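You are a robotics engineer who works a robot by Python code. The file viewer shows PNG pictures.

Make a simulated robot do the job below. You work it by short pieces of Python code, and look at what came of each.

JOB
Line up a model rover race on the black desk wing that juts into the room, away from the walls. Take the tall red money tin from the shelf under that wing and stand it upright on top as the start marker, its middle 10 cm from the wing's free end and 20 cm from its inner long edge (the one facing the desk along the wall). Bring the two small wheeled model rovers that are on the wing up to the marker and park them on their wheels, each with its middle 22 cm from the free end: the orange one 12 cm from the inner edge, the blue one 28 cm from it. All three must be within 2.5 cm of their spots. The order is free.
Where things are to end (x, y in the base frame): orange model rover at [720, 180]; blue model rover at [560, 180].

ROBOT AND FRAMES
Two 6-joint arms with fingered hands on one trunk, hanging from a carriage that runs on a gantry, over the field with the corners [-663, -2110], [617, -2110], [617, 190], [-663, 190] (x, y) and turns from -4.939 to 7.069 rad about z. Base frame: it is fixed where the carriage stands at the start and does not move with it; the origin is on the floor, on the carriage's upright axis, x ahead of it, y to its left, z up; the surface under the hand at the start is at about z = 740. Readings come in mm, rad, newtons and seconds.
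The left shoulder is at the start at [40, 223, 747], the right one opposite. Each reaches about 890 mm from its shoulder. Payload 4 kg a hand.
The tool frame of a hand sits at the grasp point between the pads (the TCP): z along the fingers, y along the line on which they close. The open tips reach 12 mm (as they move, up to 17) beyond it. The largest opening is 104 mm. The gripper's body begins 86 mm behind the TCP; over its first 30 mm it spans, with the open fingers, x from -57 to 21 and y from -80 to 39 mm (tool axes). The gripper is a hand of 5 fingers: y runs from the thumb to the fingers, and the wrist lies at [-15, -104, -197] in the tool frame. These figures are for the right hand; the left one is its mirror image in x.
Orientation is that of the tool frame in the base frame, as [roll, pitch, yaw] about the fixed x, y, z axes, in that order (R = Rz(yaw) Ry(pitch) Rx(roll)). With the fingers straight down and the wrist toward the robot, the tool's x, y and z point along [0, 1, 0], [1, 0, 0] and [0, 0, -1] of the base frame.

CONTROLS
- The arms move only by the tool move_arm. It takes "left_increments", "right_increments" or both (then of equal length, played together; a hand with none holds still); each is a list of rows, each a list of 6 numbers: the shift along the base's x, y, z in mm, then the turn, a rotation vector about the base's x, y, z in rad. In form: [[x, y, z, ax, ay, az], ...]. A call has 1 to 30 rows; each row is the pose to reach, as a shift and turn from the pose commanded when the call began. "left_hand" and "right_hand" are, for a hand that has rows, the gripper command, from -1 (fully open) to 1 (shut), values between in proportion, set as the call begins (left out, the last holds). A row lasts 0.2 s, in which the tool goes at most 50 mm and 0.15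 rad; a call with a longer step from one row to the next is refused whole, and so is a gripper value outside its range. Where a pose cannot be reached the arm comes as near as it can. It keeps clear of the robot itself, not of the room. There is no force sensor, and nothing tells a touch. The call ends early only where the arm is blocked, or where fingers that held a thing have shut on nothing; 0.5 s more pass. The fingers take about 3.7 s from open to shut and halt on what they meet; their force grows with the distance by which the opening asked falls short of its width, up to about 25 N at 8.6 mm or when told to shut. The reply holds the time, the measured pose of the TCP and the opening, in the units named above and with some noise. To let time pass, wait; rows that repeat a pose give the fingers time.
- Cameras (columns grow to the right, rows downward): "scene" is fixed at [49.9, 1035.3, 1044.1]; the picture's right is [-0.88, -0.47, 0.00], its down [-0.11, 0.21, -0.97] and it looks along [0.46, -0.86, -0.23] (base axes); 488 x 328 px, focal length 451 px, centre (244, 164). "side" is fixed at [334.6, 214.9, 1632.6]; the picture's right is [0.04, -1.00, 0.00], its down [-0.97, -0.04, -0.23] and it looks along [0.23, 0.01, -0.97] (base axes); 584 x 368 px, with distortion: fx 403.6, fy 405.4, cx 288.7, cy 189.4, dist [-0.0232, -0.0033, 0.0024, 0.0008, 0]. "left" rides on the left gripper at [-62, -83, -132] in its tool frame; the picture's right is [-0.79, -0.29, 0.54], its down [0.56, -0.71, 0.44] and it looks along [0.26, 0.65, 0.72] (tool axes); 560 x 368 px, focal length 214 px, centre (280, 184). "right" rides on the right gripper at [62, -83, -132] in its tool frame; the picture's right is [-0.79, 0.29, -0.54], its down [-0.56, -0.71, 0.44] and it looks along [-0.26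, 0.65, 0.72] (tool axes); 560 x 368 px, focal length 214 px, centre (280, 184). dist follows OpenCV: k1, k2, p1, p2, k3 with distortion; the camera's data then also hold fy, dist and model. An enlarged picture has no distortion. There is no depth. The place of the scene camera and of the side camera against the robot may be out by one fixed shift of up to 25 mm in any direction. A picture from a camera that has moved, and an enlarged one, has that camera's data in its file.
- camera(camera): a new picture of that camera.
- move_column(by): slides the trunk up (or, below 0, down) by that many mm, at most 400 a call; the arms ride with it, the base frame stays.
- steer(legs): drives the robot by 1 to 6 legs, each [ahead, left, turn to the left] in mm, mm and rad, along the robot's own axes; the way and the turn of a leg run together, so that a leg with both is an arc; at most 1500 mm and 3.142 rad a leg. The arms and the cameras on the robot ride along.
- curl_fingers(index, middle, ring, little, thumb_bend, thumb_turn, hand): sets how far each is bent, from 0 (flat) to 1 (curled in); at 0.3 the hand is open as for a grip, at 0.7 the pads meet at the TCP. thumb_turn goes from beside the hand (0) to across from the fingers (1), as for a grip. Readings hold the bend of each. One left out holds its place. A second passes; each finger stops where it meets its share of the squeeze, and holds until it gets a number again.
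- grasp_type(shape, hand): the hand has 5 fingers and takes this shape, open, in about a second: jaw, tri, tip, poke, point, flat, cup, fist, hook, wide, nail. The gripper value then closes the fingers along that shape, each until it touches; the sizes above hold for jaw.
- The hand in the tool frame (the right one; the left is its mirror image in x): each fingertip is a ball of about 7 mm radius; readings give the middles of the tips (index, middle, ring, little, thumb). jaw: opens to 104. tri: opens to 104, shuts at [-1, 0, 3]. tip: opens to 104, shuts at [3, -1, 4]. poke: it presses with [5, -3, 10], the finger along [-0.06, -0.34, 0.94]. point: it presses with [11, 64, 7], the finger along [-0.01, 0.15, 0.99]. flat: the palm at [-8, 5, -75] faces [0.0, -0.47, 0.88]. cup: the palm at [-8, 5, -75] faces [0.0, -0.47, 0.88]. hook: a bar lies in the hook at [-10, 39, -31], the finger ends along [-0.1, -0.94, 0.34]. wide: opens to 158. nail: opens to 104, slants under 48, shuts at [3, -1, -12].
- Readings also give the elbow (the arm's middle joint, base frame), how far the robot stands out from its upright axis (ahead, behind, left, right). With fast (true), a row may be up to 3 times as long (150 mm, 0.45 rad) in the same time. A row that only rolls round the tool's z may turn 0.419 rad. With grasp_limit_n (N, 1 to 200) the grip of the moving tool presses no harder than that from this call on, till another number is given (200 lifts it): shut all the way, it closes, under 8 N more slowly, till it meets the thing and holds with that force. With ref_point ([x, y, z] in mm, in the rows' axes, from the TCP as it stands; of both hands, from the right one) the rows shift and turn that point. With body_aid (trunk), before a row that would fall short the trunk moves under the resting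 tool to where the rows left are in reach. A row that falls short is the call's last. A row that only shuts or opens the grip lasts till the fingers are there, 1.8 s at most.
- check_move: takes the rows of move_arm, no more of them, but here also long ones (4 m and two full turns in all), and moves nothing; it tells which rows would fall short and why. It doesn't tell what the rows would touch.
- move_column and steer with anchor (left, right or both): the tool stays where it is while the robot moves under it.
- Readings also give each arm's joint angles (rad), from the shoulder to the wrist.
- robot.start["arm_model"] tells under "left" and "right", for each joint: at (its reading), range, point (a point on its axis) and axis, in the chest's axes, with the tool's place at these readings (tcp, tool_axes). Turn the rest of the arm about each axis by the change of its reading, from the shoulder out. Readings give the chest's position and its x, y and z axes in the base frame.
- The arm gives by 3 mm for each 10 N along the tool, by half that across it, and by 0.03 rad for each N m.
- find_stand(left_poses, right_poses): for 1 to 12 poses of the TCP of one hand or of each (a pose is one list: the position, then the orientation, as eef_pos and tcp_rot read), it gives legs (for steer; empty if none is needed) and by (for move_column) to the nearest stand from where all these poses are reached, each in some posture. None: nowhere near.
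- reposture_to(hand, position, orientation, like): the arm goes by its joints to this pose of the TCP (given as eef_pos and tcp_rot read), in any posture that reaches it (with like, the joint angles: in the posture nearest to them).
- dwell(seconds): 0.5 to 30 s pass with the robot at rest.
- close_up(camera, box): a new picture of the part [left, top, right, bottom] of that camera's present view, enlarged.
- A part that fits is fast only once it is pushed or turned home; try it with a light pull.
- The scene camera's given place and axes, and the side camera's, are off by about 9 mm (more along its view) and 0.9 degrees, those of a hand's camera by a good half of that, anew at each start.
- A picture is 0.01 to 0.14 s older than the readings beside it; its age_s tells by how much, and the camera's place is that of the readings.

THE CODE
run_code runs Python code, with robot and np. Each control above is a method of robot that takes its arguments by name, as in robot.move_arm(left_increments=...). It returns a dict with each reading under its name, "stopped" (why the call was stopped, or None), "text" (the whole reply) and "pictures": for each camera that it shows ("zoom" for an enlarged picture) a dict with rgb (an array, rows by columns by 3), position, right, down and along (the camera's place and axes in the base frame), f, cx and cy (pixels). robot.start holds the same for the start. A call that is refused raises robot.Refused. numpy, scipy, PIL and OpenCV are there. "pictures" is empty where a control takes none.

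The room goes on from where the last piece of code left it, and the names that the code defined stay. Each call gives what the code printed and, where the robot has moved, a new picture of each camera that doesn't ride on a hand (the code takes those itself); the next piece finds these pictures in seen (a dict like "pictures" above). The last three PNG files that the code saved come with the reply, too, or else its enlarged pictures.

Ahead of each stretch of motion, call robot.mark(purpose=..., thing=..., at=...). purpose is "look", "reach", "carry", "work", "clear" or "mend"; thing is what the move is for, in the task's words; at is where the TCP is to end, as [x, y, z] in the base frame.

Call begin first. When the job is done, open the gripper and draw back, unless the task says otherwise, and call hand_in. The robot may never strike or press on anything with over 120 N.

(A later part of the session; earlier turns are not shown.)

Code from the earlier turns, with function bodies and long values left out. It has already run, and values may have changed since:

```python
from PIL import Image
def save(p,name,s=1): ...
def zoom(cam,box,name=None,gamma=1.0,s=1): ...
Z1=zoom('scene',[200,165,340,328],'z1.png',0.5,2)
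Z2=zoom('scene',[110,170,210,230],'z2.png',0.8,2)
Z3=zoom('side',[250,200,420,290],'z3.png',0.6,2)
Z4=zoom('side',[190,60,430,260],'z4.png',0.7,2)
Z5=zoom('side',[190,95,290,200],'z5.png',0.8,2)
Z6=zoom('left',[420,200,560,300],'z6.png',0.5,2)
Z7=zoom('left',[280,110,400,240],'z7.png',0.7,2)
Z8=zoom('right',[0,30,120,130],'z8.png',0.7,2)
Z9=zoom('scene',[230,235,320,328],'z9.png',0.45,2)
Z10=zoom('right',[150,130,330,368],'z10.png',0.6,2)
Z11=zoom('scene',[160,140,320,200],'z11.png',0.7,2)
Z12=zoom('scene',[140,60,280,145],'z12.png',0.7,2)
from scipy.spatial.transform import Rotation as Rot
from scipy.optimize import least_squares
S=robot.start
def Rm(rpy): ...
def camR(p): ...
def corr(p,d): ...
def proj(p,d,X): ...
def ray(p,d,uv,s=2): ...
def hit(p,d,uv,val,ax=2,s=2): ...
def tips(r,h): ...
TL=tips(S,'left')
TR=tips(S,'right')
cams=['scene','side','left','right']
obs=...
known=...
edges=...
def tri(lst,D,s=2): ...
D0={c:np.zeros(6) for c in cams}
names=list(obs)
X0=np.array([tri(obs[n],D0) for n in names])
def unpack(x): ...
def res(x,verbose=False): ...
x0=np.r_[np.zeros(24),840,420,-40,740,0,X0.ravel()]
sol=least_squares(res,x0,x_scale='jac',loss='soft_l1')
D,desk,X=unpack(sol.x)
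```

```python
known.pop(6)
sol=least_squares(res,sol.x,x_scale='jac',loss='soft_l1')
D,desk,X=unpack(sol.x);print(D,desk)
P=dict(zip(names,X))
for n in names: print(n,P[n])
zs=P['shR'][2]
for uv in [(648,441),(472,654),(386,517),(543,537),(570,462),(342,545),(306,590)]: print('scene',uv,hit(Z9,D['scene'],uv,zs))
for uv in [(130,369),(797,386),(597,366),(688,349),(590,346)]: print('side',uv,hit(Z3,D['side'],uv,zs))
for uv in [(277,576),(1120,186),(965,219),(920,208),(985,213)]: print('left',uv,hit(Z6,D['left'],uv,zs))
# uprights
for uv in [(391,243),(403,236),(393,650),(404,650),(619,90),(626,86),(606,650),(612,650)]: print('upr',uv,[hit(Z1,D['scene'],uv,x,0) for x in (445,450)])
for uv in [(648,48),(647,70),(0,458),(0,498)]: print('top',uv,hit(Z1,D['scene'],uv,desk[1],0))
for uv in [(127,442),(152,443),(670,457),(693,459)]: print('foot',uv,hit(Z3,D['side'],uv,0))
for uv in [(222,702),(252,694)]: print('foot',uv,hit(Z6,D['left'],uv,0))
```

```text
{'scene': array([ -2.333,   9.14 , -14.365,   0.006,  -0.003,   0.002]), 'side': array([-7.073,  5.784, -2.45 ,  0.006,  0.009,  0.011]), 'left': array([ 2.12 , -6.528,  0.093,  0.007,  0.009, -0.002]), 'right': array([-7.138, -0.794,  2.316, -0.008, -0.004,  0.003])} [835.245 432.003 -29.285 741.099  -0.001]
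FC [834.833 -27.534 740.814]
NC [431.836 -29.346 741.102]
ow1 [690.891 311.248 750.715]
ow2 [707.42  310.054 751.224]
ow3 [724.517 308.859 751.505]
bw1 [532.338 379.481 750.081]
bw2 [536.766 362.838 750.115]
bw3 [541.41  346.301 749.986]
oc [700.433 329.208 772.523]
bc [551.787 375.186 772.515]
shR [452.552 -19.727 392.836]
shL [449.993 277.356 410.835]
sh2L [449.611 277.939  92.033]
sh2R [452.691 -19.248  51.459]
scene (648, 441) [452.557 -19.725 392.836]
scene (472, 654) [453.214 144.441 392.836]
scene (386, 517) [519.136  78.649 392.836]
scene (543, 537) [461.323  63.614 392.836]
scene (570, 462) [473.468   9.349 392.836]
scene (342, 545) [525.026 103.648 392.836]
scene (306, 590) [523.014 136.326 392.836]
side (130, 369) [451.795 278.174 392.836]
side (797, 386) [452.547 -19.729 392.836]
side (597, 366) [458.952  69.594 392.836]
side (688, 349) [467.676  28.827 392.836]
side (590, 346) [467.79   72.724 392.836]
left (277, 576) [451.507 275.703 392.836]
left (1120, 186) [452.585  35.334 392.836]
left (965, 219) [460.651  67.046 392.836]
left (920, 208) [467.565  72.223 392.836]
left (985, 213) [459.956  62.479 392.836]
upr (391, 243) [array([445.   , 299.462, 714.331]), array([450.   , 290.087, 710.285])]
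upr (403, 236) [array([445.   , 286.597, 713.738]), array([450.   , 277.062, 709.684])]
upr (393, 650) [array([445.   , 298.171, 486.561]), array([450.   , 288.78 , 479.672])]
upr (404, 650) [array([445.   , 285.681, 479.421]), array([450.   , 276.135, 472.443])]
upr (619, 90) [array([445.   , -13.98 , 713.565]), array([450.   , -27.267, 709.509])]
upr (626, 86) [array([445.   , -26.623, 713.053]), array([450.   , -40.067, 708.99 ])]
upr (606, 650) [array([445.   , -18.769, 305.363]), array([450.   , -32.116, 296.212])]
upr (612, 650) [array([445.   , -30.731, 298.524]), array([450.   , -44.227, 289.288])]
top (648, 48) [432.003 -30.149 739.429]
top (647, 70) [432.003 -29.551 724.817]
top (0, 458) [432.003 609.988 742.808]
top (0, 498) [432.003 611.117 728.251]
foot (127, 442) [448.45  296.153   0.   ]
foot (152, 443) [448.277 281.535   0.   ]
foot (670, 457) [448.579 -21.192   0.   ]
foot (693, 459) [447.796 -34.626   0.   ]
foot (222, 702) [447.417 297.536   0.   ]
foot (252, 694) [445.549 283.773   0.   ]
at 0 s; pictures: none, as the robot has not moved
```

```python
import cv2
from scipy.spatial import ConvexHull
def redmask(p):
    a=np.asarray(p['rgb']).astype(float); a=cv2.GaussianBlur(a,(0,0),0.7)
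    m=((a[...,0]>1.5*a[...,1]+3)&(a[...,0]>1.5*a[...,2]+3)&(a[...,0]>14)).astype(np.uint8)
    n,lab,st,_=cv2.connectedComponentsWithStats(m); k=1+np.argmax(st[1:,4]); return (lab==k).astype(np.uint8)
m=redmask(Z9); cs,_=cv2.findContours(m,cv2.RETR_EXTERNAL,cv2.CHAIN_APPROX_NONE); C=cs[0][:,0,:]+0.5
sph=Rot.random(400,random_state=0).apply([1,0,0])
def boxpts(cx,cy,yaw,a,b,h,r,z0):
    c=np.array([[sx*(a/2-r),sy*(b/2-r),z] for sx in(-1,1) for sy in(-1,1) for z in (r,h-r)])
    q=(c[:,None]+r*sph[None]).reshape(-1,3)
    return Rot.from_euler('z',yaw).apply(q)+[cx,cy,z0]
def sd(uv,pts):
    H=ConvexHull(uv).equations; return (pts@H[:,:2].T+H[:,2]).max(1)
def rt(x):
    B=boxpts(*x,zs)
    r=list(sd(proj(Z9,D['scene'],B),C[::6]))
    r+=list(2*sd(proj(Z3,D['side'],B),np.array([(600,366),(645,358),(685,349),(590,348)])/2))
    r+=list(2*sd(proj(Z6,D['left'],B),np.array([(965,219),(922,208),(985,212),(1030,173),(1080,130)])/2))
    return np.array(r)
st=least_squares(rt,[495,45,0.22,60,60,150,5],loss='soft_l1',x_scale=[1,1,.02,1,1,1,1]);print(st.x,np.abs(st.fun).mean(),st.fun[-9:])
tin=st.x
a=((np.asarray(Z9['rgb'])/255.)**.45*255).astype(np.uint8);a=cv2.resize(a,None,fx=2,fy=2,interpolation=cv2.INTER_CUBIC)
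uv=proj(Z9,D['scene'],boxpts(*tin,zs))*2;cv2.polylines(a,[uv[ConvexHull(uv).vertices].astype(np.int32)],True,(0,255,0),1);Image.fromarray(a).save('o.png')
# rovers
for nm,pts in {'orange':[(580,82),(675,88),(660,228),(566,220)],'blue':[(386,583),(541,546),(561,626),(404,663)]}.items():
    Q=np.array([hit(Z5,D['side'],u,761) for u in pts]);print(nm,Q,Q.mean(0))
for uv in [(118,281),(172,291),(228,303)]:print(hit(Z2,D['scene'],uv,750.5))
for uv in [(557,212),(563,165),(569,115)]:print(hit(Z5,D['side'],uv,752))
for uv in [(740,498),(743,459),(745,418),(712,470),(712,412),(700,390),(700,347)]:print(uv,hit(Z2,D['scene'],uv,380 if uv[0]>730 else 388,1))
```

```text
[495.045  46.96    0.222  62.073  64.045 151.519   7.957] 0.7068246245954637 [ 4.096  1.023  0.     0.846  2.138  3.554 -0.231 -3.383 -4.951]
orange [[733.654 343.145 761.   ]
 [732.46  311.757 761.   ]
 [683.088 314.263 761.   ]
 [684.957 344.983 761.   ]] [708.54  328.537 761.   ]
blue [[560.993 394.733 761.   ]
 [574.529 346.599 761.   ]
 [548.595 338.772 761.   ]
 [535.22  387.238 761.   ]] [554.834 366.836 761.   ]
[725.164 347.511 750.5  ]
[709.199 347.643 750.5  ]
[692.076 348.7   750.5  ]
[691.361 349.374 752.   ]
[708.018 348.352 752.   ]
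[725.886 347.383 752.   ]
(740, 498) [533.136 380.    742.031]
(743, 459) [532.093 380.    750.311]
(745, 418) [531.279 380.    758.924]
(712, 470) [533.786 388.    750.255]
(712, 412) [533.294 388.    762.246]
(700, 390) [535.984 388.    766.325]
(700, 347) [535.614 388.    775.155]
at 0 s; pictures: o.png
```

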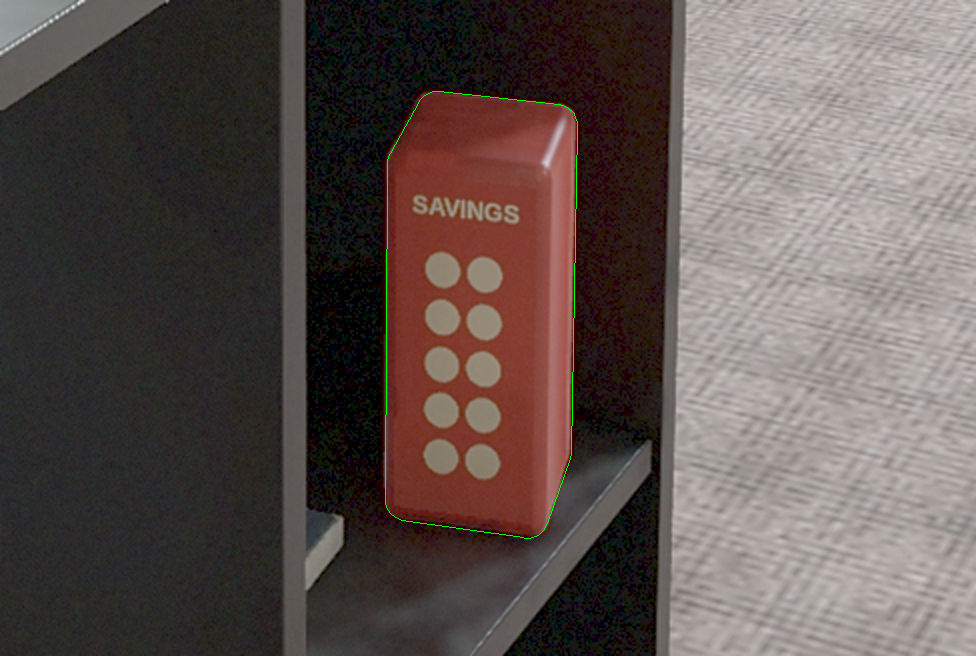

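```python
AM=S['arm_model']
def fk(h,q,full=False):
    m=AM[h];R=np.eye(3);t=np.zeros(3);pts=[]
    for i in range(7):
        p=np.array(m['point'][i]);a=np.array(m['axis'][i]);pts.append(R@p+t)
        if np.linalg.norm(a)<.5: continue
        Ri=Rot.from_rotvec(a/np.linalg.norm(a)*(q[i]-m['at'][i])).as_matrix()
        t=t+R@(p-Ri@p);R=R@Ri
    T=np.array(m['tool_axes']).T
    out=(R@np.array(m['tcp'])+t,R@T)
    return out+(np.array(pts),) if full else out
idx=[0,1,3,4,5,6]
def tochest(p,R,base):
    Rb=Rot.from_euler('z',base[3]).as_matrix();return Rb.T@(np.array(p)-base[:3]),Rb.T@R
def ik(h,p,R,base,q0,lim=True):
    p,R=tochest(p,R,np.array(base,float));rg=np.array(AM[h]['range'])[idx]
    def f(x):
        q=np.zeros(7);q[idx]=x;a,b=fk(h,q);return np.r_[(a-p)/200,Rot.from_matrix(b@R.T).as_rotvec()]
    x0=np.clip(np.array(q0)[idx],rg[:,0]+1e-3,rg[:,1]-1e-3)
    s=least_squares(f,x0,bounds=(rg[:,0],rg[:,1]) if lim else (-np.inf,np.inf),max_nfev=60)
    q=np.zeros(7);q[idx]=s.x;return q,np.linalg.norm(s.fun)
def allik(h,p,R,base,n=25):
    rg=np.array(AM[h]['range']);out=[];rs=np.random.RandomState(0)
    for i in range(n):
        q,e=ik(h,p,R,base,rs.uniform(rg[:,0],rg[:,1]))
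        if e<1e-3 and not any(np.abs(q-o).max()<.05 for o in out): out.append(q)
    return out
for h in('left','right'):
    print(h,fk(h,np.zeros(7),True))
Rd=np.array([[0,1,0],[1,0,0],[0,0,-1.]]).T
def Rz(a):return Rot.from_euler('z',a).as_matrix()
def Ry(a):return Rot.from_euler('y',a).as_matrix()
def Rx(a):return Rot.from_euler('x',a).as_matrix()
B0=[0,0,747.6,0]
for nm,p,yaw in [('blue',(555,367,761),15.3),('blueL',(555,367,761),-74.7),('blue t',(558,186,761),0),('or',(708,329,763),-4),('orW',(708,329,763),-94),('or t',(718,186,763),-4),('or t',(718,186,763),-90)]:
    for q in allik('left',p,Rz(np.radians(yaw))@Rd,B0): print(nm,yaw,q,fk('left',q,True)[2][3]+B0[:3])
```

```text
left (array([   4.641,  270.72 , -873.302]), array([[ 0.   ,  0.799, -0.602],
       [ 1.   , -0.   ,  0.   ],
       [ 0.   , -0.602, -0.799]]), array([[  40.   ,  152.4  ,    0.   ],
       [  40.   ,  223.   ,    0.   ],
       [  39.958,  223.085, -103.265],
       [  70.258,  223.017, -344.129],
       [  39.932,  223.089, -442.915],
       [  40.017,  285.694, -652.987],
       [  39.996,  285.687, -707.968]]))
right (array([   4.751, -270.497, -873.438]), array([[ 0.   ,  0.799, -0.602],
       [ 1.   ,  0.   ,  0.   ],
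       [ 0.   , -0.602, -0.799]]), array([[  40.   , -152.3  ,    0.   ],
       [  40.   , -223.   ,    0.   ],
       [  40.046, -222.936, -103.218],
       [  70.301, -222.97 , -344.141],
       [  40.064, -223.005, -442.997],
       [  40.072, -285.578, -653.029],
       [  40.038, -285.566, -708.089]]))
blueL -74.7 [-0.62   2.531  0.     1.092  0.159  1.407  1.438] [228.511 420.334 959.409]
or -4 [ 1.492  0.119  0.     0.936  0.124 -1.789 -0.119] [382.998 264.011 750.829]
or t -4 [ 1.485 -0.14   0.     0.926 -0.052 -1.767  0.038] [382.118 175.104 748.705]
at 0 s; pictures: none, as the robot has not moved
```

```python
pl=np.array(S['left_eef_pos']);Rl=Rm(S['left_tcp_rot']);pr=np.array(S['right_eef_pos']);Rr=Rm(S['right_tcp_rot'])
for nm,uv,dy in [('th tip',(640,533),0),('th nail',(677,538),0),('th IP',(590,446),10),('IP out',(664,446),0),('th MCP',(547,303),12),('MCP out',(638,300),0),('th base out',(590,130),0),('th base in',(487,155),0),
  ('i tip',(270,498),-11.6),('i DIP',(262,443),-4),('i DIP o',(247,443),-4),('i PIP',(285,351),-5),('i PIP o',(266,351),-5),('i prox',(343,220),-15),('l tip',(112,449),55),('l DIP',(124,397),58),('l PIP',(158,319),54),('l MCP',(218,180),46),('knuckle',(217,148),35)]:
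    print(nm,Rl.T@(hit(Z12,D['scene'],uv,pl[1]+dy,1)-pl))
# right camera, mirrored, together with the scene view of the left hand
Mx=np.diag([-1,1,1])
def tri2(rays):
    A=np.zeros((3,3));b=np.zeros(3)
    for o,v in rays: M=np.eye(3)-np.outer(v,v);A+=M;b+=M@o
    return np.linalg.solve(A,b)
for nm,uv,x in [('th IP',(635,517),10),('th MCP',(749,413),12),('i DIP',(733,97),20),('i PIP',(780,67),23)]:
    o,v=ray(Z10,D['right'],uv);o=Rr.T@(o-pr);v=Rr.T@v;print(nm,o+v*(x-o[0])/v[0])
Z13=zoom('scene',[330,0,488,328],'z13.png',0.5,2)
Z14=zoom('side',[380,60,560,260],'z14.png',0.7,2)
Z15=zoom('side',[60,140,230,300],'z15.png',0.7,2)
```

```text
th tip [  0.012 -59.476   2.145]
th nail [  0.014 -69.627   2.628]
th IP [ 10.011 -51.828 -19.514]
IP out [  0.013 -66.29  -19.184]
th MCP [ 12.008 -41.811 -52.916]
MCP out [  0.012 -59.599 -53.345]
th base out [  0.01  -47.09  -92.539]
th base in [  0.004 -18.336 -86.354]
i tip [-11.612  58.104   2.928]
i DIP [ -4.011  54.342 -12.531]
i DIP o [ -4.012  59.104 -12.258]
i PIP [ -5.01   46.791 -36.296]
i PIP o [ -5.011  52.738 -36.038]
i prox [-15.007  34.67  -68.91 ]
l tip [ 54.989  54.881 -17.874]
l DIP [ 57.99   48.042 -31.014]
l PIP [ 53.992  40.03  -49.413]
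l MCP [ 45.994  26.909 -81.607]
knuckle [ 34.993  35.205 -88.475]
th IP [ 10.    -54.504 -15.343]
th MCP [ 12.    -41.683 -45.36 ]
i DIP [ 20.     49.7   -14.522]
i PIP [ 23.     35.874 -41.963]
scene [330, 0, 488, 328] (328, 488, 3) {'position': array([  49.9, 1035.3, 1044.1]), 'right': array([-0.882, -0.471,  0.   ]), 'down': array([-0.11 ,  0.205, -0.973]), 'along': array([ 0.458, -0.858, -0.233]), 'f': 450.6, 'cx': 244.0, 'cy': 164.0, 'age_s': 0.085}
side [380, 60, 560, 260] (372, 584, 3) {'position': array([ 334.6,  214.9, 1632.6]), 'right': array([ 0.04 , -0.999,  0.   ]), 'down': array([-0.973, -0.039, -0.227]), 'along': array([ 0.227,  0.009, -0.974]), 'f': 744.1, 'cx': 22.8, 'cy': 242.0, 'age_s': 0.078}
side [60, 140, 230, 300] (372, 584, 3) {'position': array([ 334.6,  214.9, 1632.6]), 'right': array([ 0.04 , -0.999,  0.   ]), 'down': array([-0.973, -0.039, -0.227]), 'along': array([ 0.227,  0.009, -0.974]), 'f': 934.6, 'cx': 627.5, 'cy': 115.7, 'age_s': 0.078}
at 0 s; pictures: z13.png, z14.png, z15.png
```

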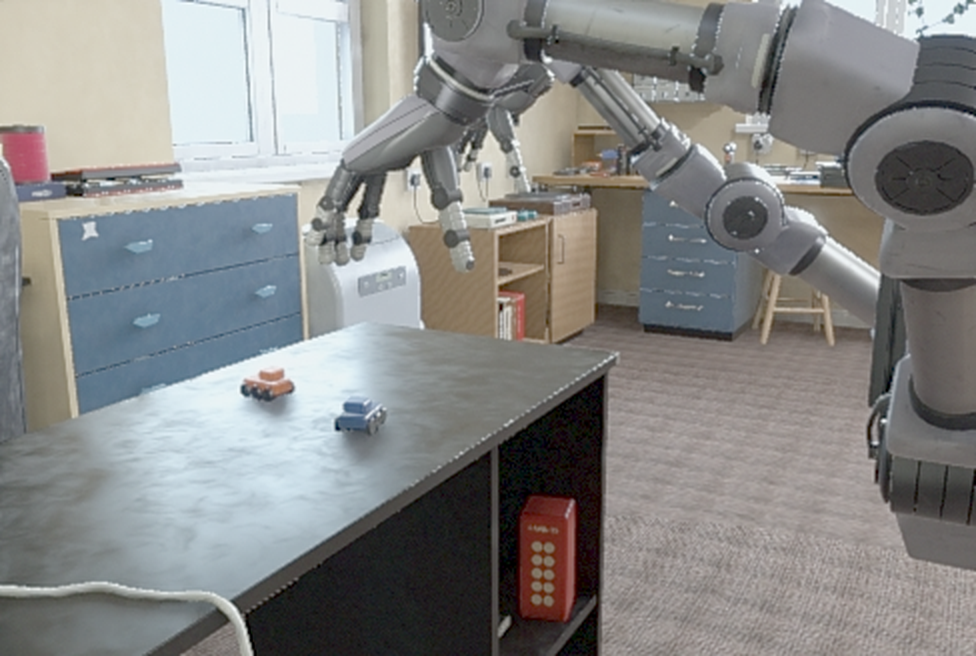

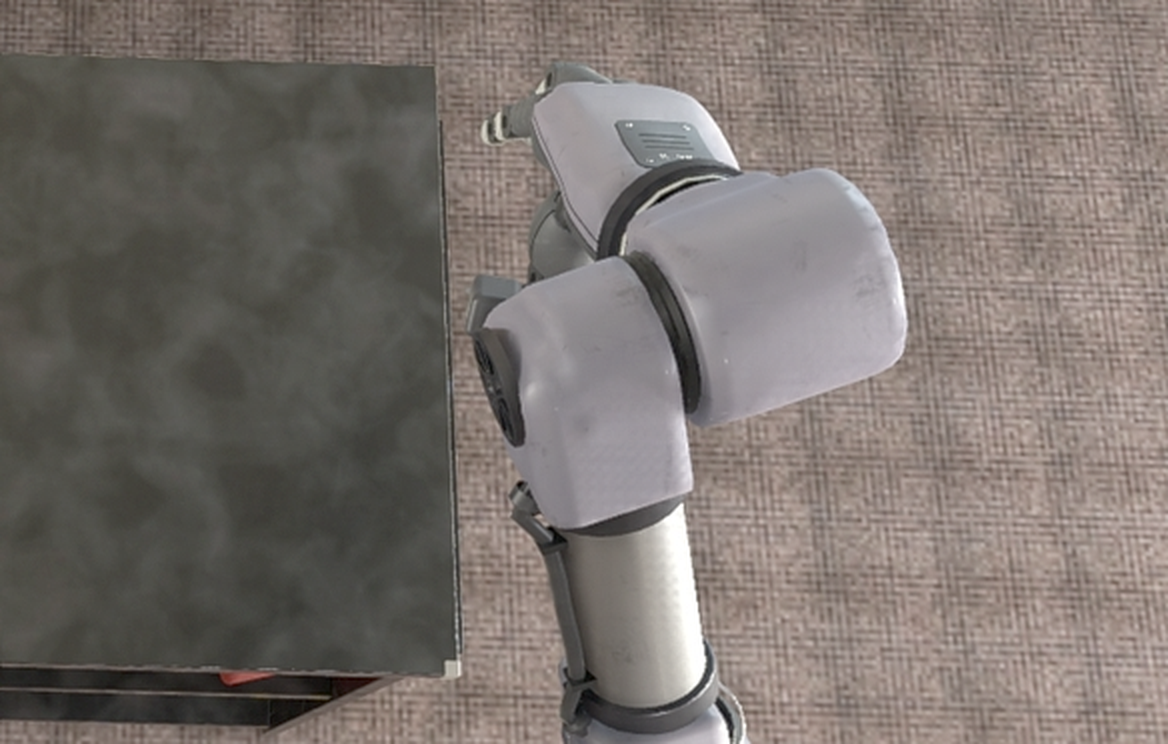

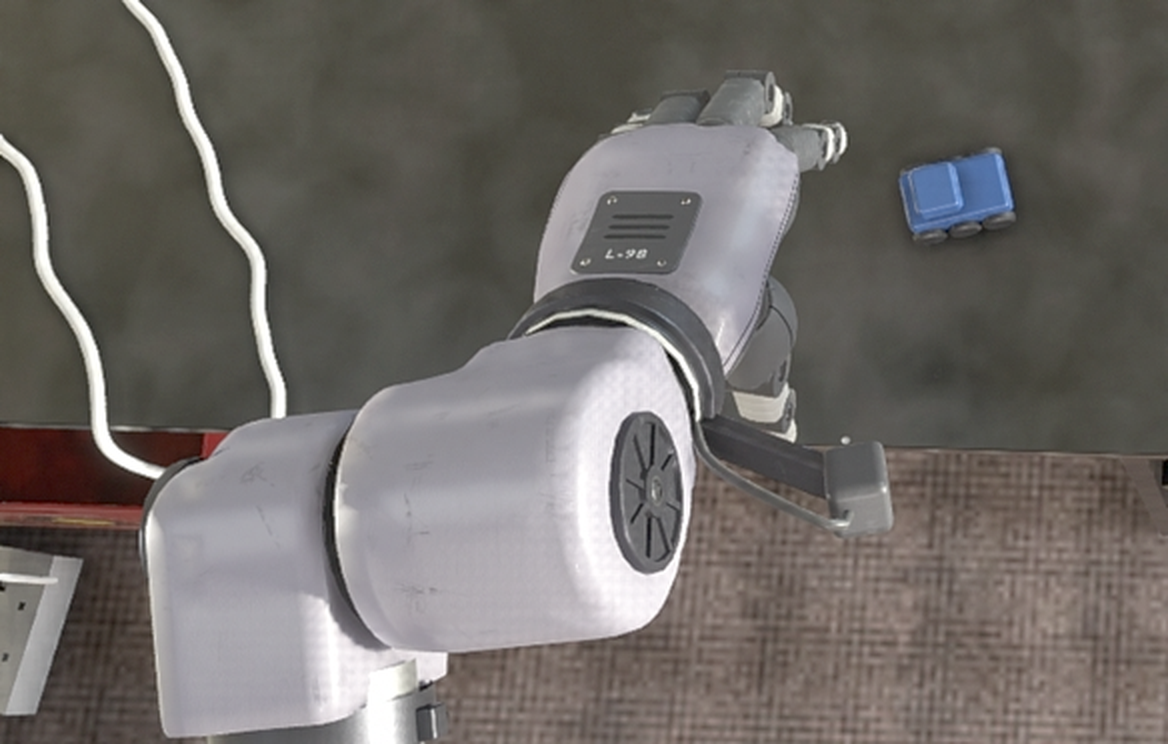

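```python
def Rside(yaw,tilt=0):  # closing axis at yaw (deg) from x; fingers point to the right, tilt (deg) downward
    return Rz(np.radians(yaw))@Rx(-np.radians(90-tilt))@Rd
print(Rside(0))
qL=np.array(S['left_joint angles'])
for dz in (0,50,100,150,200,250,300,350):
    q,e=ik('left',pl,Rl,[0,0,747.6+dz,0],qL,lim=False);qL=q;print('anchor',dz,q,e)
poses=[('grasp',(494,51,500),Rside(12.7,3)),('pre',(480,110,500),Rside(12.7,3)),('out',(340,100,520),Rside(12.7,3)),('up',(340,100,875),Rside(0,3)),('place',(638,73,848),Rside(0,3)),
('blue',(555,367,761),Rside(15,90)),('bluet',(558,187,761),Rside(5,90)),('or',(708,329,763),Rside(-4,90)),('ort',(718,187,763),Rside(-4,90))]
for cz in (950,1000,1050,1080):
    print(cz)
    for nm,p,R in poses:
        q,e=ik('left',p,R,[0,0,cz,0],[0.3,0,0,1.2,0,-0.8,0]);print('  ',nm,q,round(e,3),fk('left',q,True)[2][3]+[0,0,cz])
for uv in [(825,450),(880,442),(892,525),(835,535)]: print(Rl.T@(hit(Z15,D['side'],uv,1065)-pl))
```

```text
[[ 0.  1.  0.]
 [ 0.  0. -1.]
 [-1.  0. -0.]]
anchor 0 [-0.002  2.53   0.     1.326 -0.531  1.131  2.988] 7.948101492947066e-10
anchor 50 [ 0.023  2.451  0.     1.472 -0.65   1.027  3.068] 1.0359244546221635e-14
anchor 100 [ 0.028  2.366  0.     1.59  -0.785  0.942  3.158] 1.5854447244755076e-15
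anchor 150 [ 0.017  2.279  0.     1.684 -0.932  0.873  3.254] 1.1710046798429755e-15
anchor 200 [-0.013  2.194  0.     1.759 -1.085  0.814  3.353] 5.38561496792173e-15
anchor 250 [-0.063  2.117  0.     1.816 -1.237  0.758  3.449] 4.5849329837739005e-09
anchor 300 [-0.139  2.059  0.     1.855 -1.379  0.691  3.541] 2.6790813786902118e-09
anchor 350 [-0.251  2.04   0.     1.874 -1.505  0.594  3.639] 1.2233916511333464e-15
950
   grasp [-0.073 -0.006  0.     1.59   1.563 -0.702 -0.064] 0.0 [ 45.234 220.845 604.59 ]
   pre [-0.109  0.161  0.     1.612  1.749 -0.695 -0.089] 0.0 [ 32.975 278.054 609.031]
   out [-0.518  0.21   0.     1.981  1.845 -0.621 -0.172] 0.0 [-100.39   294.69   642.606]
   up [-0.119  1.421  0.     2.513  2.862 -0.131  0.069] 0.223 [ 63.998 563.298 895.584]
   place [ 0.592  0.052  0.     1.774  1.098 -1.159  0.892] 0.0 [256.882 240.968 681.71 ]
   blue [ 0.649  0.27   0.     1.941  0.123 -1.958  0.252] 0.0 [264.48  314.945 704.043]
   bluet [ 0.686 -0.342  0.     1.894 -0.42  -1.91  -0.062] 0.0 [268.735 107.493 718.314]
   or [ 1.015  0.138  0.     1.224  0.171 -1.599 -0.101] 0.0 [345.496 270.319 795.815]
   ort [ 1.024 -0.157  0.     1.186 -0.104 -1.567  0.003] 0.0 [346.071 169.216 799.109]
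1000
   grasp [-0.003  0.024  0.     1.34   1.8   -0.726 -0.338] 0.0 [ 69.326 231.201 655.888]
   pre [-0.038  0.16   0.     1.358  1.943 -0.756 -0.35 ] 0.0 [ 57.478 277.99  659.397]
   out [-0.45   0.199  0.     1.76   2.017 -0.691 -0.398] 0.0 [-79.344 290.964 683.017]
   up [-0.282  1.325  0.     2.513  2.862 -0.095 -0.119] 0.163 [ 45.832 556.815 911.266]
   place [ 0.525  0.058  0.     1.719  1.153 -1.102  0.773] 0.0 [238.37  242.899 717.877]
   blue [ 0.532  0.267  0.     1.931  0.114 -1.833  0.266] 0.0 [234.39  313.967 729.301]
   bluet [ 0.568 -0.341  0.     1.89  -0.402 -1.79  -0.05 ] 0.0 [240.094 107.944 742.97 ]
   or [ 0.93   0.137  0.     1.217  0.174 -1.507 -0.106] 0.0 [331.411 270.127 820.561]
   ort [ 0.941 -0.156  0.     1.177 -0.108 -1.476  0.   ] 0.0 [332.531 169.482 824.211]
1050
   grasp [ 0.121  0.044  0.     0.983  2.04  -0.818 -0.647] 0.0 [111.613 238.282 712.394]
   pre [ 0.083  0.154  0.     1.011  2.117 -0.872 -0.621] 0.0 [ 98.474 275.842 713.654]
   out [-0.36   0.181  0.     1.504  2.151 -0.789 -0.601] 0.0 [-50.789 285.016 722.507]
   up [-0.347  0.636  0.     2.513  1.579 -0.589  0.735] 0.158 [-25.807 427.384 779.377]
   place [ 0.475  0.064  0.     1.64   1.223 -1.051  0.638] 0.0 [223.923 244.986 758.403]
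   blue [ 0.431  0.257  0.     1.896  0.097 -1.699  0.274] 0.0 [206.462 310.499 760.217]
   bluet [ 0.464 -0.331  0.     1.863 -0.38  -1.662 -0.029] 0.0 [212.621 111.121 772.466]
   or [ 0.861  0.135  0.     1.181  0.176 -1.402 -0.115] 0.0 [318.298 269.193 850.61 ]
   ort [ 0.872 -0.153  0.     1.141 -0.109 -1.37   0.001] 0.0 [319.796 170.539 854.291]
1080
   grasp [ 0.285  0.054  0.     0.58   2.203 -0.954 -0.902] 0.0 [165.673 241.478 758.745]
   pre [ 0.225  0.149  0.     0.661  2.221 -1.    -0.828] 0.0 [145.518 273.935 755.02 ]
   out [-0.291  0.17   0.     1.325  2.217 -0.862 -0.718] 0.0 [-28.356 281.121 746.399]
   up [-0.411  0.543  0.     2.513  1.483 -0.631  0.712] 0.089 [-49.82  400.896 797.82 ]
   place [ 0.454  0.068  0.     1.58   1.272 -1.024  0.55 ] 0.0 [217.694 246.292 784.665]
   blue [ 0.379  0.248  0.     1.864  0.084 -1.615  0.276] 0.0 [191.442 307.456 781.215]
   bluet [ 0.408 -0.322  0.     1.835 -0.365 -1.582 -0.014] 0.0 [197.392 114.213 792.366]
   or [ 0.827  0.132  0.     1.145  0.177 -1.333 -0.122] 0.0 [311.483 268.311 871.232]
   ort [ 0.838 -0.15   0.     1.105 -0.109 -1.301  0.002] 0.0 [313.097 171.522 874.797]
[ -52.693  -82.809 -142.568]
[ -69.203  -79.914 -142.573]
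[ -74.66  -104.802 -142.533]
[ -57.76  -108.25  -142.528]
at 0 s; pictures: none, as the robot has not moved
```

```python
qS=np.array(S['left_joint angles'])
handpts=np.array([[-12,65,5],[10,74,-42],[55,62,-18],[0,-68,2],[-65,-95,-140],[57,39,-86],[-21,39,-86],[57,-80,-116],[15,-104,-197],[0,0,0]])
def sim(qe,B,show=True):
    p0=fk('left',qS)[0];p1=fk('left',qe)[0];mx=0;mz=1e9
    for s in np.linspace(0,1,11):
        p,R,J=fk('left',qS+(qe-qS)*s,True);u=(p1-p0)/np.linalg.norm(p1-p0);t=np.clip((p-p0)@u,0,np.linalg.norm(p1-p0));d=np.linalg.norm(p-p0-t*u);mx=max(mx,d)
        H=p+handpts@R.T+B[:3]
        cl=np.hypot(np.maximum(432-H[:,0],0),np.maximum(H[:,2]-741,0)).min();mz=min(mz,cl)
        if show: print(round(s,1),(p+B[:3]).round(),'dev',round(d),'wrist',(J[5]+B[:3]).round(),'elbow',(J[3]+B[:3]).round(),'clear',round(cl))
    return round(mx),round(mz)
for p,yaw,tilt in [((345,100,880),-20,3),((345,150,880),-20,30),((380,250,900),-20,45),((400,300,900),-30,60),((420,350,900),-45,70),((475,403,922),0,90),((550,400,950),0,45)]:
    for q in allik('left',p,Rside(yaw,tilt),B0,12):
        print(p,yaw,tilt,q,sim(q,B0,False))
q,e=ik('left',(345,100,880),Rside(-20,3),B0,[0.6,0.2,0,1.9,1,-1.5,1]);print(q,e);sim(q,B0)
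for nm,p,R in [('mid',(345,100,740),Rside(-20,3)),('mid',(345,110,620),Rside(-10,3)),('pre',(400,110,520),Rside(5,3))]+poses[:2]+[('out',(345,70,520),Rside(-18,3))]:
    q,e=ik('left',p,R,B0,q);print('  ',nm,q,round(e,3),fk('left',q,True)[2][[3,5]].round()+B0[:3])
```

```text
(345, 100, 880) -20 3 [ 0.849  0.597  0.     2.122 -1.36   1.254 -1.751] (135, 0)
(345, 150, 880) -20 30 [ 1.157  0.627  0.     1.939 -1.362  1.743 -1.931] (122, 34)
(345, 150, 880) -20 30 [ 1.115  0.859  0.     2.338  1.977 -1.488  1.513] (198, 101)
(380, 250, 900) -20 45 [ 1.312  0.855  0.     2.008  1.999 -1.889  1.216] (288, 133)
(400, 300, 900) -30 60 [ 0.044  2.331  0.     1.568 -0.068  1.279  2.698] (13, 147)
(420, 350, 900) -45 70 [-0.119  2.398  0.     1.315 -0.031  1.501  2.302] (10, 148)
(475, 403, 922) 0 90 [ 0.     2.529  0.     1.33  -0.533  1.128  2.99 ] (0, 176)
(550, 400, 950) 0 45 [ 1.763  0.68   0.     0.712 -2.181  2.006 -2.924] (304, 70)
(550, 400, 950) 0 45 [-0.371  2.41   0.     0.959  0.226  1.289  2.932] (16, 176)
[ 0.804  0.825  0.     2.513  1.793 -1.005  1.726] 0.012316146370876607
0.0 [474. 403. 922.] dev 0 wrist [ 370.  418. 1119.] elbow [  69.  421. 1029.] clear 176
0.1 [487. 372. 942.] dev 34 wrist [ 348.  458. 1094.] elbow [ 50. 466. 993.] clear 182
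0.2 [491. 357. 981.] dev 71 wrist [ 332.  489. 1064.] elbow [ 38. 504. 949.] clear 204
0.3 [ 490.  363. 1018.] dev 104 wrist [ 322.  511. 1030.] elbow [ 34. 534. 899.] clear 233
0.4 [ 489.  382. 1039.] dev 120 wrist [320. 520. 993.] elbow [ 39. 554. 846.] clear 225
0.5 [ 494.  395. 1036.] dev 116 wrist [324. 516. 958.] elbow [ 54. 565. 793.] clear 200
0.6 [ 504.  385. 1012.] dev 96 wrist [331. 499. 926.] elbow [ 77. 566. 742.] clear 172
0.7 [506. 340. 978.] dev 82 wrist [338. 467. 902.] elbow [109. 558. 696.] clear 146
0.8 [486. 264. 944.] dev 75 wrist [341. 425. 886.] elbow [146. 539. 657.] clear 129
0.9 [433. 177. 914.] dev 54 wrist [336. 375. 879.] elbow [187. 512. 627.] clear 107
1.0 [346. 101. 881.] dev 0 wrist [318. 322. 877.] elbow [229. 476. 607.] clear 88
   mid [ 0.298  0.982  0.     2.513  1.991 -0.75   1.136] 0.093 [[125.  509.  573.6]
 [340.  330.  733.6]]
   mid [-0.237  1.408  0.     2.513  2.794 -0.166  0.026] 0.083 [[ 56.  563.  686.6]
 [268.  337.  611.6]]
   pre [-0.306  0.332  0.     2.44   1.214 -0.764  0.828] 0.0 [[-29.  335.  428.6]
 [279.  298.  515.6]]
   grasp [-0.072 -0.186  0.     2.199  0.872 -0.982  0.678] 0.0 [[ 46.  159.  407.6]
 [349.  221.  495.6]]
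   pre [-0.128  0.117  0.     2.243  1.041 -0.827  0.797] 0.0 [[ 26.  263.  404.6]
 [335.  280.  495.6]]
   out [-0.213  0.384  0.     2.385  1.597 -1.046  0.635] 0.0 [[  2.  352.  429.6]
 [307.  290.  515.6]]
at 0 s; pictures: none, as the robot has not moved
```

```python
for B1 in ([-150,-60,747.6,0],[-180,-70,747.6,0]):
    print(B1)
    for p,yaw in [((320,130,700),8),((330,130,600),10),((350,125,540),12)]:
        q,e=ik('left',p,Rside(yaw,3),B1,[0.3,0.2,0,1.9,1.3,-1,1]);print(p,q,round(e,3),sim(q,B1,False))
    sim(q,B1)
    for nm,p,R in [('pre',(400,110,520),Rside(12,3))]+poses[:2]+[('out',(335,70,520),Rside(5,3)),('out2',(335,70,590),Rside(0,3))]:
        q,e=ik('left',p,R,B1,q);print('  ',nm,q,round(e,3),(fk('left',q,True)[2][[3,5]]+B1[:3]).round().tolist())
for B2 in ([80,-70,1050,0],[100,-70,1080,0],[110,-50,1100,0]):
    print(B2)
    for nm,p,R in poses[4:]+[('ort90',(718,187,763),Rside(-90,90)),('ort90up',(718,200,860),Rside(-90,90)),('blueup',(555,367,830),Rside(15,90)),('bluetup',(558,187,820),Rside(0,90))]:
        q,e=ik('left',p,R,B2,[0.3,0,0,1.2,0,-0.8,0]);print('  ',nm,q,round(e,3),(fk('left',q,True)[2][[3,5]]+B2[:3]).round().tolist())
```

```text
[-150, -60, 747.6, 0]
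(320, 130, 700) [ 0.064  0.973  0.     2.449  1.169 -0.534  1.577] 0.0 (76, 0)
(330, 130, 600) [-0.075  0.727  0.     2.345  1.223 -0.561  1.209] 0.0 (122, 0)
(350, 125, 540) [-0.072  0.533  0.     2.215  1.261 -0.626  0.967] 0.0 (165, 0)
0.0 [324. 343. 922.] dev 0 wrist [ 220.  358. 1119.] elbow [ -81.  361. 1029.] clear 181
0.1 [349. 334. 893.] dev 24 wrist [ 226.  412. 1062.] elbow [-79. 413. 984.] clear 162
0.2 [370. 331. 875.] dev 45 wrist [230. 455. 998.] elbow [-78. 455. 929.] clear 147
0.3 [389. 340. 857.] dev 68 wrist [233. 484. 928.] elbow [-77. 485. 868.] clear 124
0.4 [406. 357. 829.] dev 97 wrist [235. 499. 854.] elbow [-78. 503. 801.] clear 90
0.5 [420. 373. 784.] dev 130 wrist [235. 498. 781.] elbow [-80. 507. 733.] clear 44
0.6 [428. 374. 721.] dev 157 wrist [233. 482. 710.] elbow [-83. 497. 665.] clear 0
0.7 [428. 349. 651.] dev 165 wrist [229. 451. 647.] elbow [-87. 474. 600.] clear 0
0.8 [416. 294. 588.] dev 143 wrist [224. 408. 595.] elbow [-91. 439. 541.] clear 0
0.9 [390. 215. 548.] dev 86 wrist [216. 355. 557.] elbow [-96. 393. 490.] clear 0
1.0 [350. 125. 540.] dev 0 wrist [207. 297. 535.] elbow [-101.  338.  450.] clear 17
   pre [ 0.082  0.357  0.     2.034  1.25  -0.754  0.833] 0.0 [[-54.0, 283.0, 429.0], [257.0, 282.0, 515.0]]
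   grasp [ 0.344  0.077  0.     1.684  1.119 -0.834  0.654] 0.0 [[34.0, 190.0, 435.0], [349.0, 221.0, 495.0]]
   pre [ 0.304  0.26   0.     1.709  1.303 -0.802  0.651] 0.0 [[19.0, 252.0, 439.0], [335.0, 280.0, 495.0]]
   out [-0.044  0.338  0.     2.196  1.292 -0.822  0.806] 0.0 [[-94.0, 277.0, 422.0], [214.0, 258.0, 515.0]]
   out2 [ 0.084  0.434  0.     2.265  1.329 -0.903  0.989] 0.0 [[-54.0, 308.0, 439.0], [231.0, 268.0, 585.0]]
[-180, -70, 747.6, 0]
(320, 130, 700) [ 0.183  0.865  0.     2.345  1.28  -0.66   1.439] 0.0 (99, 0)
(330, 130, 600) [ 0.029  0.684  0.     2.244  1.302 -0.629  1.129] 0.0 (143, 0)
(350, 125, 540) [ 0.024  0.518  0.     2.113  1.317 -0.667  0.915] 0.0 (184, 0)
0.0 [294. 333. 922.] dev 0 wrist [ 190.  348. 1119.] elbow [-111.  351. 1029.] clear 190
0.1 [319. 327. 901.] dev 23 wrist [ 192.  405. 1068.] elbow [-111.  404.  984.] clear 178
0.2 [342. 330. 891.] dev 45 wrist [ 195.  451. 1007.] elbow [-111.  446.  929.] clear 172
0.3 [362. 346. 879.] dev 71 wrist [197. 485. 940.] elbow [-111.  476.  867.] clear 154
0.4 [380. 372. 852.] dev 104 wrist [200. 504. 867.] elbow [-110.  493.  800.] clear 121
0.5 [397. 395. 805.] dev 143 wrist [203. 506. 793.] elbow [-110.  497.  731.] clear 69
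0.6 [409. 399. 738.] dev 175 wrist [206. 492. 721.] elbow [-108.  486.  663.] clear 0
0.7 [414. 373. 661.] dev 184 wrist [209. 461. 655.] elbow [-107.  463.  598.] clear 0
0.8 [408. 313. 592.] dev 159 wrist [210. 416. 600.] elbow [-106.  427.  540.] clear 0
0.9 [387. 225. 549.] dev 94 wrist [209. 360. 559.] elbow [-104.  380.  489.] clear 0
1.0 [350. 125. 540.] dev 0 wrist [207. 297. 535.] elbow [-103.  323.  449.] clear 17
   pre [ 0.171  0.357  0.     1.923  1.298 -0.774  0.783] 0.0 [[-55.0, 273.0, 435.0], [257.0, 282.0, 515.0]]
   grasp [ 0.435  0.101  0.     1.549  1.183 -0.823  0.595] 0.0 [[32.0, 188.0, 450.0], [349.0, 221.0, 495.0]]
   pre [ 0.4    0.265  0.     1.57   1.357 -0.815  0.58 ] 0.0 [[17.0, 243.0, 453.0], [335.0, 280.0, 495.0]]
   out [ 0.044  0.346  0.     2.095  1.335 -0.837  0.776] 0.0 [[-96.0, 270.0, 425.0], [214.0, 258.0, 515.0]]
   out2 [ 0.168  0.427  0.     2.157  1.374 -0.927  0.942] 0.0 [[-58.0, 296.0, 444.0], [231.0, 268.0, 585.0]]
[80, -70, 1050, 0]
   place [ 0.243  0.347  0.     1.93   1.436 -0.962  0.736] 0.0 [[227.0, 270.0, 743.0], [534.0, 271.0, 843.0]]
   blue [ 0.076  0.811  0.     2.151  0.527 -1.516  0.635] 0.0 [[168.0, 403.0, 816.0], [450.0, 354.0, 958.0]]
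   bluet [ 0.295 -0.12   0.     2.199 -0.172 -1.841 -0.018] 0.0 [[248.0, 112.0, 732.0], [453.0, 193.0, 958.0]]
   or [ 0.633  0.363  0.     1.547  0.405 -1.538 -0.066] 0.0 [[335.0, 275.0, 809.0], [605.0, 351.0, 960.0]]
   ort [ 0.65  -0.017  0.     1.59   0.025 -1.595 -0.055] 0.0 [[352.0, 147.0, 794.0], [615.0, 209.0, 960.0]]
   ort90 [ 1.04   0.162  0.     0.929  0.789 -1.95  -1.399] 0.0 [[428.0, 208.0, 904.0], [733.0, 291.0, 960.0]]
   ort90up [ 1.339  0.175  0.     0.619  0.764 -2.007 -1.422] 0.094 [[457.0, 213.0, 1001.0], [759.0, 309.0, 1053.0]]
   blueup [ 0.201  0.935  0.     2.215  0.684 -1.638  0.711] 0.0 [[190.0, 430.0, 856.0], [450.0, 354.0, 1027.0]]
   bluetup [ 0.428 -0.094  0.     2.254 -0.11  -2.007 -0.07 ] 0.033 [[290.0, 121.0, 751.0], [450.0, 199.0, 1011.0]]
[100, -70, 1080, 0]
   place [ 0.157  0.362  0.     1.944  1.484 -0.922  0.66 ] 0.0 [[220.0, 275.0, 767.0], [534.0, 271.0, 843.0]]
   blue [-0.073  0.868  0.     2.178  0.503 -1.392  0.707] 0.0 [[154.0, 416.0, 856.0], [450.0, 354.0, 958.0]]
   bluet [ 0.181 -0.127  0.     2.234 -0.169 -1.762 -0.02 ] 0.0 [[231.0, 110.0, 750.0], [453.0, 193.0, 958.0]]
   or [ 0.528  0.384  0.     1.612  0.425 -1.492 -0.044] 0.0 [[327.0, 282.0, 820.0], [605.0, 351.0, 960.0]]
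   ort [ 0.555 -0.018  0.     1.652  0.024 -1.561 -0.058] 0.0 [[347.0, 147.0, 803.0], [615.0, 209.0, 960.0]]
   ort90 [ 0.92   0.172  0.     1.065  0.817 -1.955 -1.377] 0.0 [[428.0, 212.0, 899.0], [733.0, 291.0, 960.0]]
   ort90up [ 0.996  0.242  0.     1.185  0.965 -2.007 -1.215] 0.134 [[437.0, 236.0, 924.0], [725.0, 316.0, 1042.0]]
   blueup [-0.043  1.143  0.     2.27   0.705 -1.397  0.892] 0.0 [[164.0, 466.0, 936.0], [450.0, 354.0, 1027.0]]
   bluetup [ 0.329 -0.085  0.     2.303 -0.088 -1.984 -0.062] 0.0 [[279.0, 124.0, 765.0], [454.0, 202.0, 1017.0]]
[110, -50, 1100, 0]
   place [ 0.116  0.288  0.     1.952  1.434 -0.934  0.62 ] 0.0 [[218.0, 271.0, 776.0], [534.0, 271.0, 843.0]]
   blue [-0.091  0.737  0.     2.201  0.398 -1.429  0.653] 0.0 [[157.0, 404.0, 844.0], [450.0, 354.0, 958.0]]
   bluet [ 0.119 -0.236  0.     2.227 -0.257 -1.679 -0.08 ] 0.0 [[220.0, 93.0, 771.0], [453.0, 193.0, 958.0]]
   or [ 0.469  0.339  0.     1.656  0.377 -1.475 -0.031] 0.0 [[324.0, 287.0, 824.0], [605.0, 351.0, 960.0]]
   ort [ 0.502 -0.077  0.     1.667 -0.034 -1.524 -0.065] 0.0 [[342.0, 147.0, 814.0], [615.0, 209.0, 960.0]]
   ort90 [ 0.851  0.139  0.     1.138  0.8   -1.941 -1.355] 0.0 [[426.0, 221.0, 898.0], [733.0, 291.0, 960.0]]
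   ort90up [ 0.916  0.214  0.     1.288  0.963 -2.007 -1.178] 0.119 [[435.0, 246.0, 919.0], [723.0, 316.0, 1043.0]]
   blueup [-0.034  0.962  0.     2.307  0.584 -1.505  0.817] 0.0 [[174.0, 455.0, 902.0], [450.0, 354.0, 1027.0]]
   bluetup [ 0.266 -0.208  0.     2.305 -0.205 -1.911 -0.147] 0.0 [[268.0, 102.0, 783.0], [454.0, 202.0, 1017.0]]
at 0 s; pictures: none, as the robot has not moved
```

```python
for B1 in ([-150,0,747.6,0],[-190,0,747.6,0],[-230,0,747.6,0]):
    print(B1)
    for p,yaw in [((320,180,860),0),((320,180,820),0),((300,180,780),0),((280,160,720),0),((280,140,650),0),((250,140,650),10)]:
        q,e=ik('left',p,Rside(yaw,3),B1,[0.3,0.2,0,1.9,1.3,-1,1]);print(p,q,round(e,3),sim(q,B1,False))
    for nm,p,R in poses[:1]+[('out',(335,70,520),Rside(5,3))]:
        q,e=ik('left',p,R,B1,q);print('  ',nm,q,round(e,3),(fk('left',q,True)[2][[3,5]]+B1[:3]).round().tolist())
for B2 in ([100,0,1140,0],[110,-30,1140,0],):
    print(B2)
    for nm,p,R in poses[4:]+[('ort90',(718,187,763),Rside(-90,90)),('ort90up',(718,195,820),Rside(-80,85)),('blueup',(555,367,830),Rside(15,90)),('bluetup',(558,187,820),Rside(0,90))]:
        q,e=ik('left',p,R,B2,[0.3,0,0,1.2,0,-0.8,0]);print('  ',nm,q,round(e,3),(fk('left',q,True)[2][[3,5]]+B2[:3]).round().tolist())
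```

```text
[-150, 0, 747.6, 0]
(320, 180, 860) [ 0.698  0.864  0.     2.326  1.506 -0.994  1.655] 0.0 (110, 82)
(320, 180, 820) [ 0.544  0.929  0.     2.36   1.509 -0.859  1.589] 0.0 (85, 51)
(300, 180, 780) [ 0.301  1.167  0.     2.443  1.544 -0.54   1.548] 0.0 (72, 31)
(280, 160, 720) [ 0.088  1.096  0.     2.513  1.398 -0.474  1.498] 0.017 (73, 7)
(280, 140, 650) [-0.014  0.746  0.     2.503  1.29  -0.685  1.294] 0.0 (120, 0)
(250, 140, 650) [-0.127  0.781  0.     2.513  1.251 -0.524  1.268] 0.197 (109, 0)
   grasp [ 0.345 -0.098  0.     1.681  0.955 -0.851  0.64 ] 0.0 [[34.0, 189.0, 436.0], [349.0, 221.0, 495.0]]
   out [-0.019  0.019  0.     2.215  1.062 -1.016  0.765] 0.0 [[-86.0, 229.0, 403.0], [214.0, 258.0, 515.0]]
[-190, 0, 747.6, 0]
(320, 180, 860) [ 0.784  0.67   0.     2.194  1.441 -1.156  1.559] 0.0 (137, 75)
(320, 180, 820) [ 0.654  0.708  0.     2.227  1.45  -1.059  1.497] 0.0 (113, 38)
(300, 180, 780) [ 0.472  0.835  0.     2.313  1.483 -0.876  1.465] 0.0 (97, 25)
(280, 160, 720) [ 0.264  0.794  0.     2.404  1.384 -0.792  1.409] 0.0 (107, 15)
(280, 140, 650) [ 0.132  0.585  0.     2.379  1.313 -0.858  1.212] 0.0 (151, 0)
(250, 140, 650) [-0.01   0.541  0.     2.513  1.038 -0.799  1.36 ] 0.065 (124, 13)
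   grasp [ 0.464 -0.079  0.     1.505  1.012 -0.81   0.583] 0.0 [[31.0, 196.0, 454.0], [349.0, 221.0, 495.0]]
   out [ 0.092  0.018  0.     2.088  1.071 -1.011  0.748] 0.0 [[-88.0, 229.0, 408.0], [214.0, 258.0, 515.0]]
[-230, 0, 747.6, 0]
(320, 180, 860) [ 0.859  0.538  0.     2.052  1.388 -1.247  1.456] 0.0 (171, 63)
(320, 180, 820) [ 0.743  0.564  0.     2.084  1.402 -1.171  1.398] 0.0 (155, 27)
(300, 180, 780) [ 0.585  0.649  0.     2.175  1.437 -1.045  1.375] 0.0 (139, 28)
(280, 160, 720) [ 0.391  0.615  0.     2.269  1.372 -0.965  1.316] 0.0 (145, 26)
(280, 140, 650) [ 0.254  0.469  0.     2.246  1.315 -0.97   1.139] 0.0 (181, 10)
(250, 140, 650) [ 0.104  0.394  0.     2.449  0.973 -0.953  1.334] 0.0 (142, 40)
   grasp [ 0.596 -0.06   0.     1.298  1.095 -0.767  0.493] 0.0 [[28.0, 202.0, 480.0], [349.0, 221.0, 495.0]]
   out [ 0.202  0.018  0.     1.951  1.089 -0.999  0.718] 0.0 [[-91.0, 229.0, 417.0], [214.0, 258.0, 515.0]]
[100, 0, 1140, 0]
   place [ 0.129  0.093  0.     1.846  1.324 -0.98   0.493] 0.0 [[214.0, 255.0, 804.0], [534.0, 271.0, 843.0]]
   blue [-0.011  0.351  0.     2.13   0.127 -1.493  0.41 ] 0.0 [[167.0, 341.0, 817.0], [450.0, 354.0, 958.0]]
   bluet [ 0.069 -0.401  0.     2.094 -0.371 -1.484 -0.122] 0.025 [[192.0, 89.0, 826.0], [455.0, 200.0, 958.0]]
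   or [ 0.451  0.179  0.     1.592  0.221 -1.398 -0.059] 0.0 [[315.0, 284.0, 848.0], [605.0, 351.0, 960.0]]
   ort [ 0.48  -0.2    0.     1.54  -0.159 -1.376 -0.058] 0.0 [[322.0, 155.0, 855.0], [615.0, 209.0, 960.0]]
   ort90 [ 0.851  0.036  0.     1.017  0.694 -1.818 -1.404] 0.0 [[418.0, 235.0, 936.0], [733.0, 291.0, 960.0]]
   ort90up [ 0.881  0.063  0.     1.137  0.741 -1.905 -1.121] 0.0 [[424.0, 245.0, 945.0], [732.0, 303.0, 1015.0]]
   blueup [ 0.098  0.424  0.     2.25   0.212 -1.709  0.455] 0.0 [[201.0, 364.0, 831.0], [450.0, 354.0, 1027.0]]
   bluetup [ 0.193 -0.401  0.     2.191 -0.344 -1.706 -0.226] 0.029 [[230.0, 89.0, 835.0], [456.0, 210.0, 1017.0]]
[110, -30, 1140, 0]
   place [ 0.099  0.203  0.     1.869  1.428 -0.944  0.492] 0.0 [[213.0, 262.0, 808.0], [534.0, 271.0, 843.0]]
   blue [-0.086  0.53   0.     2.142  0.248 -1.415  0.521] 0.0 [[155.0, 367.0, 842.0], [450.0, 354.0, 958.0]]
   bluet [ 0.041 -0.313  0.     2.149 -0.309 -1.516 -0.097] 0.0 [[194.0, 87.0, 814.0], [453.0, 193.0, 958.0]]
   or [ 0.423  0.268  0.     1.614  0.308 -1.39  -0.052] 0.0 [[314.0, 284.0, 850.0], [605.0, 351.0, 960.0]]
   ort [ 0.452 -0.127  0.     1.601 -0.084 -1.408 -0.066] 0.0 [[326.0, 149.0, 846.0], [615.0, 209.0, 960.0]]
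   ort90 [ 0.819  0.095  0.     1.073  0.745 -1.855 -1.409] 0.0 [[421.0, 225.0, 928.0], [733.0, 291.0, 960.0]]
   ort90up [ 0.854  0.127  0.     1.184  0.799 -1.935 -1.124] 0.0 [[427.0, 236.0, 938.0], [732.0, 303.0, 1015.0]]
   blueup [-0.008  0.669  0.     2.269  0.379 -1.582  0.624] 0.0 [[178.0, 407.0, 870.0], [450.0, 354.0, 1027.0]]
   bluetup [ 0.166 -0.307  0.     2.249 -0.275 -1.743 -0.193] 0.0 [[234.0, 89.0, 821.0], [454.0, 202.0, 1017.0]]
at 0 s; pictures: none, as the robot has not moved
```

```python
def show(r,h='left'):
    print('stopped:',r['stopped'],'t',r['clock'])
    for k in(h+'_eef_pos',h+'_tcp_rot',h+'_gripper_width',h+'_bend',h+'_fingertips',h+'_joint angles',h+'_elbow','right_eef_pos','chest position','robot x, y, heading'):print(' ',k,r.get(k))
robot.mark(purpose='reach',thing='tall red money tin',at=[275,403,922])
r=robot.steer(legs=[[-200,0,0]]);show(r);print(r['text'][:300])
L1=robot.camera(camera='left')['pictures']['left']
Image.fromarray(((L1['rgb']/255.)**.55*255).astype(np.uint8)).resize((1120,736),Image.LANCZOS).save('l.png')
uv=proj(L1,D['left'],np.array([[452,278,393],[452,-20,393],[620,278,393],[500,0,545]]));print(uv)
Z16=zoom('left',[int(uv[:,0].min())-15,int(uv[:,1].min())-15,int(uv[:,0].max())+15,int(uv[:,1].max())+15],'z.png',0.45,2)
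```

```text
stopped: None t 2.1
  left_eef_pos [279.3, 403.9, 921.0]
  left_tcp_rot [-3.14, 0.0, 1.571]
  left_gripper_width 103.8
  left_bend [0.3, 0.3, 0.3, 0.3, 0.3, 0.98]
  left_fingertips [[-11.6, 58.4, 3.1], [10.1, 58.7, 4.1], [30.6, 58.9, -0.5], [55.2, 55.3, -17.8], [0.4, -59.3, 2.1]]
  left_joint angles [0.003, 2.527, 0.0, 1.333, -0.536, 1.127, 2.991]
  left_elbow [-127.0, 423.5, 1025.3]
  right_eef_pos [426.5, -9.9, 951.8]
  chest position [-196.3, -0.4, 747.0]
  robot x, y, heading [-196.3, 5.2, -0.004]
clock: 2.1
left_eef_pos: [279.3, 403.9, 921.0]
left_tcp_rot: [-3.14, 0.0, 1.571]
left_gripper_width: 103.8
left_shape: jaw
left_bend: [0.3, 0.3, 0.3, 0.3, 0.3, 0.98]
left_fingertips: [[-11.6, 58.4, 3.1], [10.1, 58.7, 4.1], [30.6, 58.9, -0.5], [55.2, 55.3, -17.8], [0.4, -59.3, 2.1]]
left_joint angles
[[392.007 212.265]
 [498.348 151.76 ]
 [361.117 173.754]
 [482.172 106.736]]
left [346, 91, 513, 227] (368, 560, 3) {'position': array([ 196. ,  342.9, 1053.5]), 'right': array([-0.287, -0.789, -0.543]), 'down': array([-0.707,  0.557, -0.436]), 'along': array([ 0.647,  0.258, -0.718]), 'f': 577.8, 'cx': -124.5, 'cy': 251.6, 'age_s': 0.082}
at 2 s; pictures: scene, side, l.png, z.png
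```

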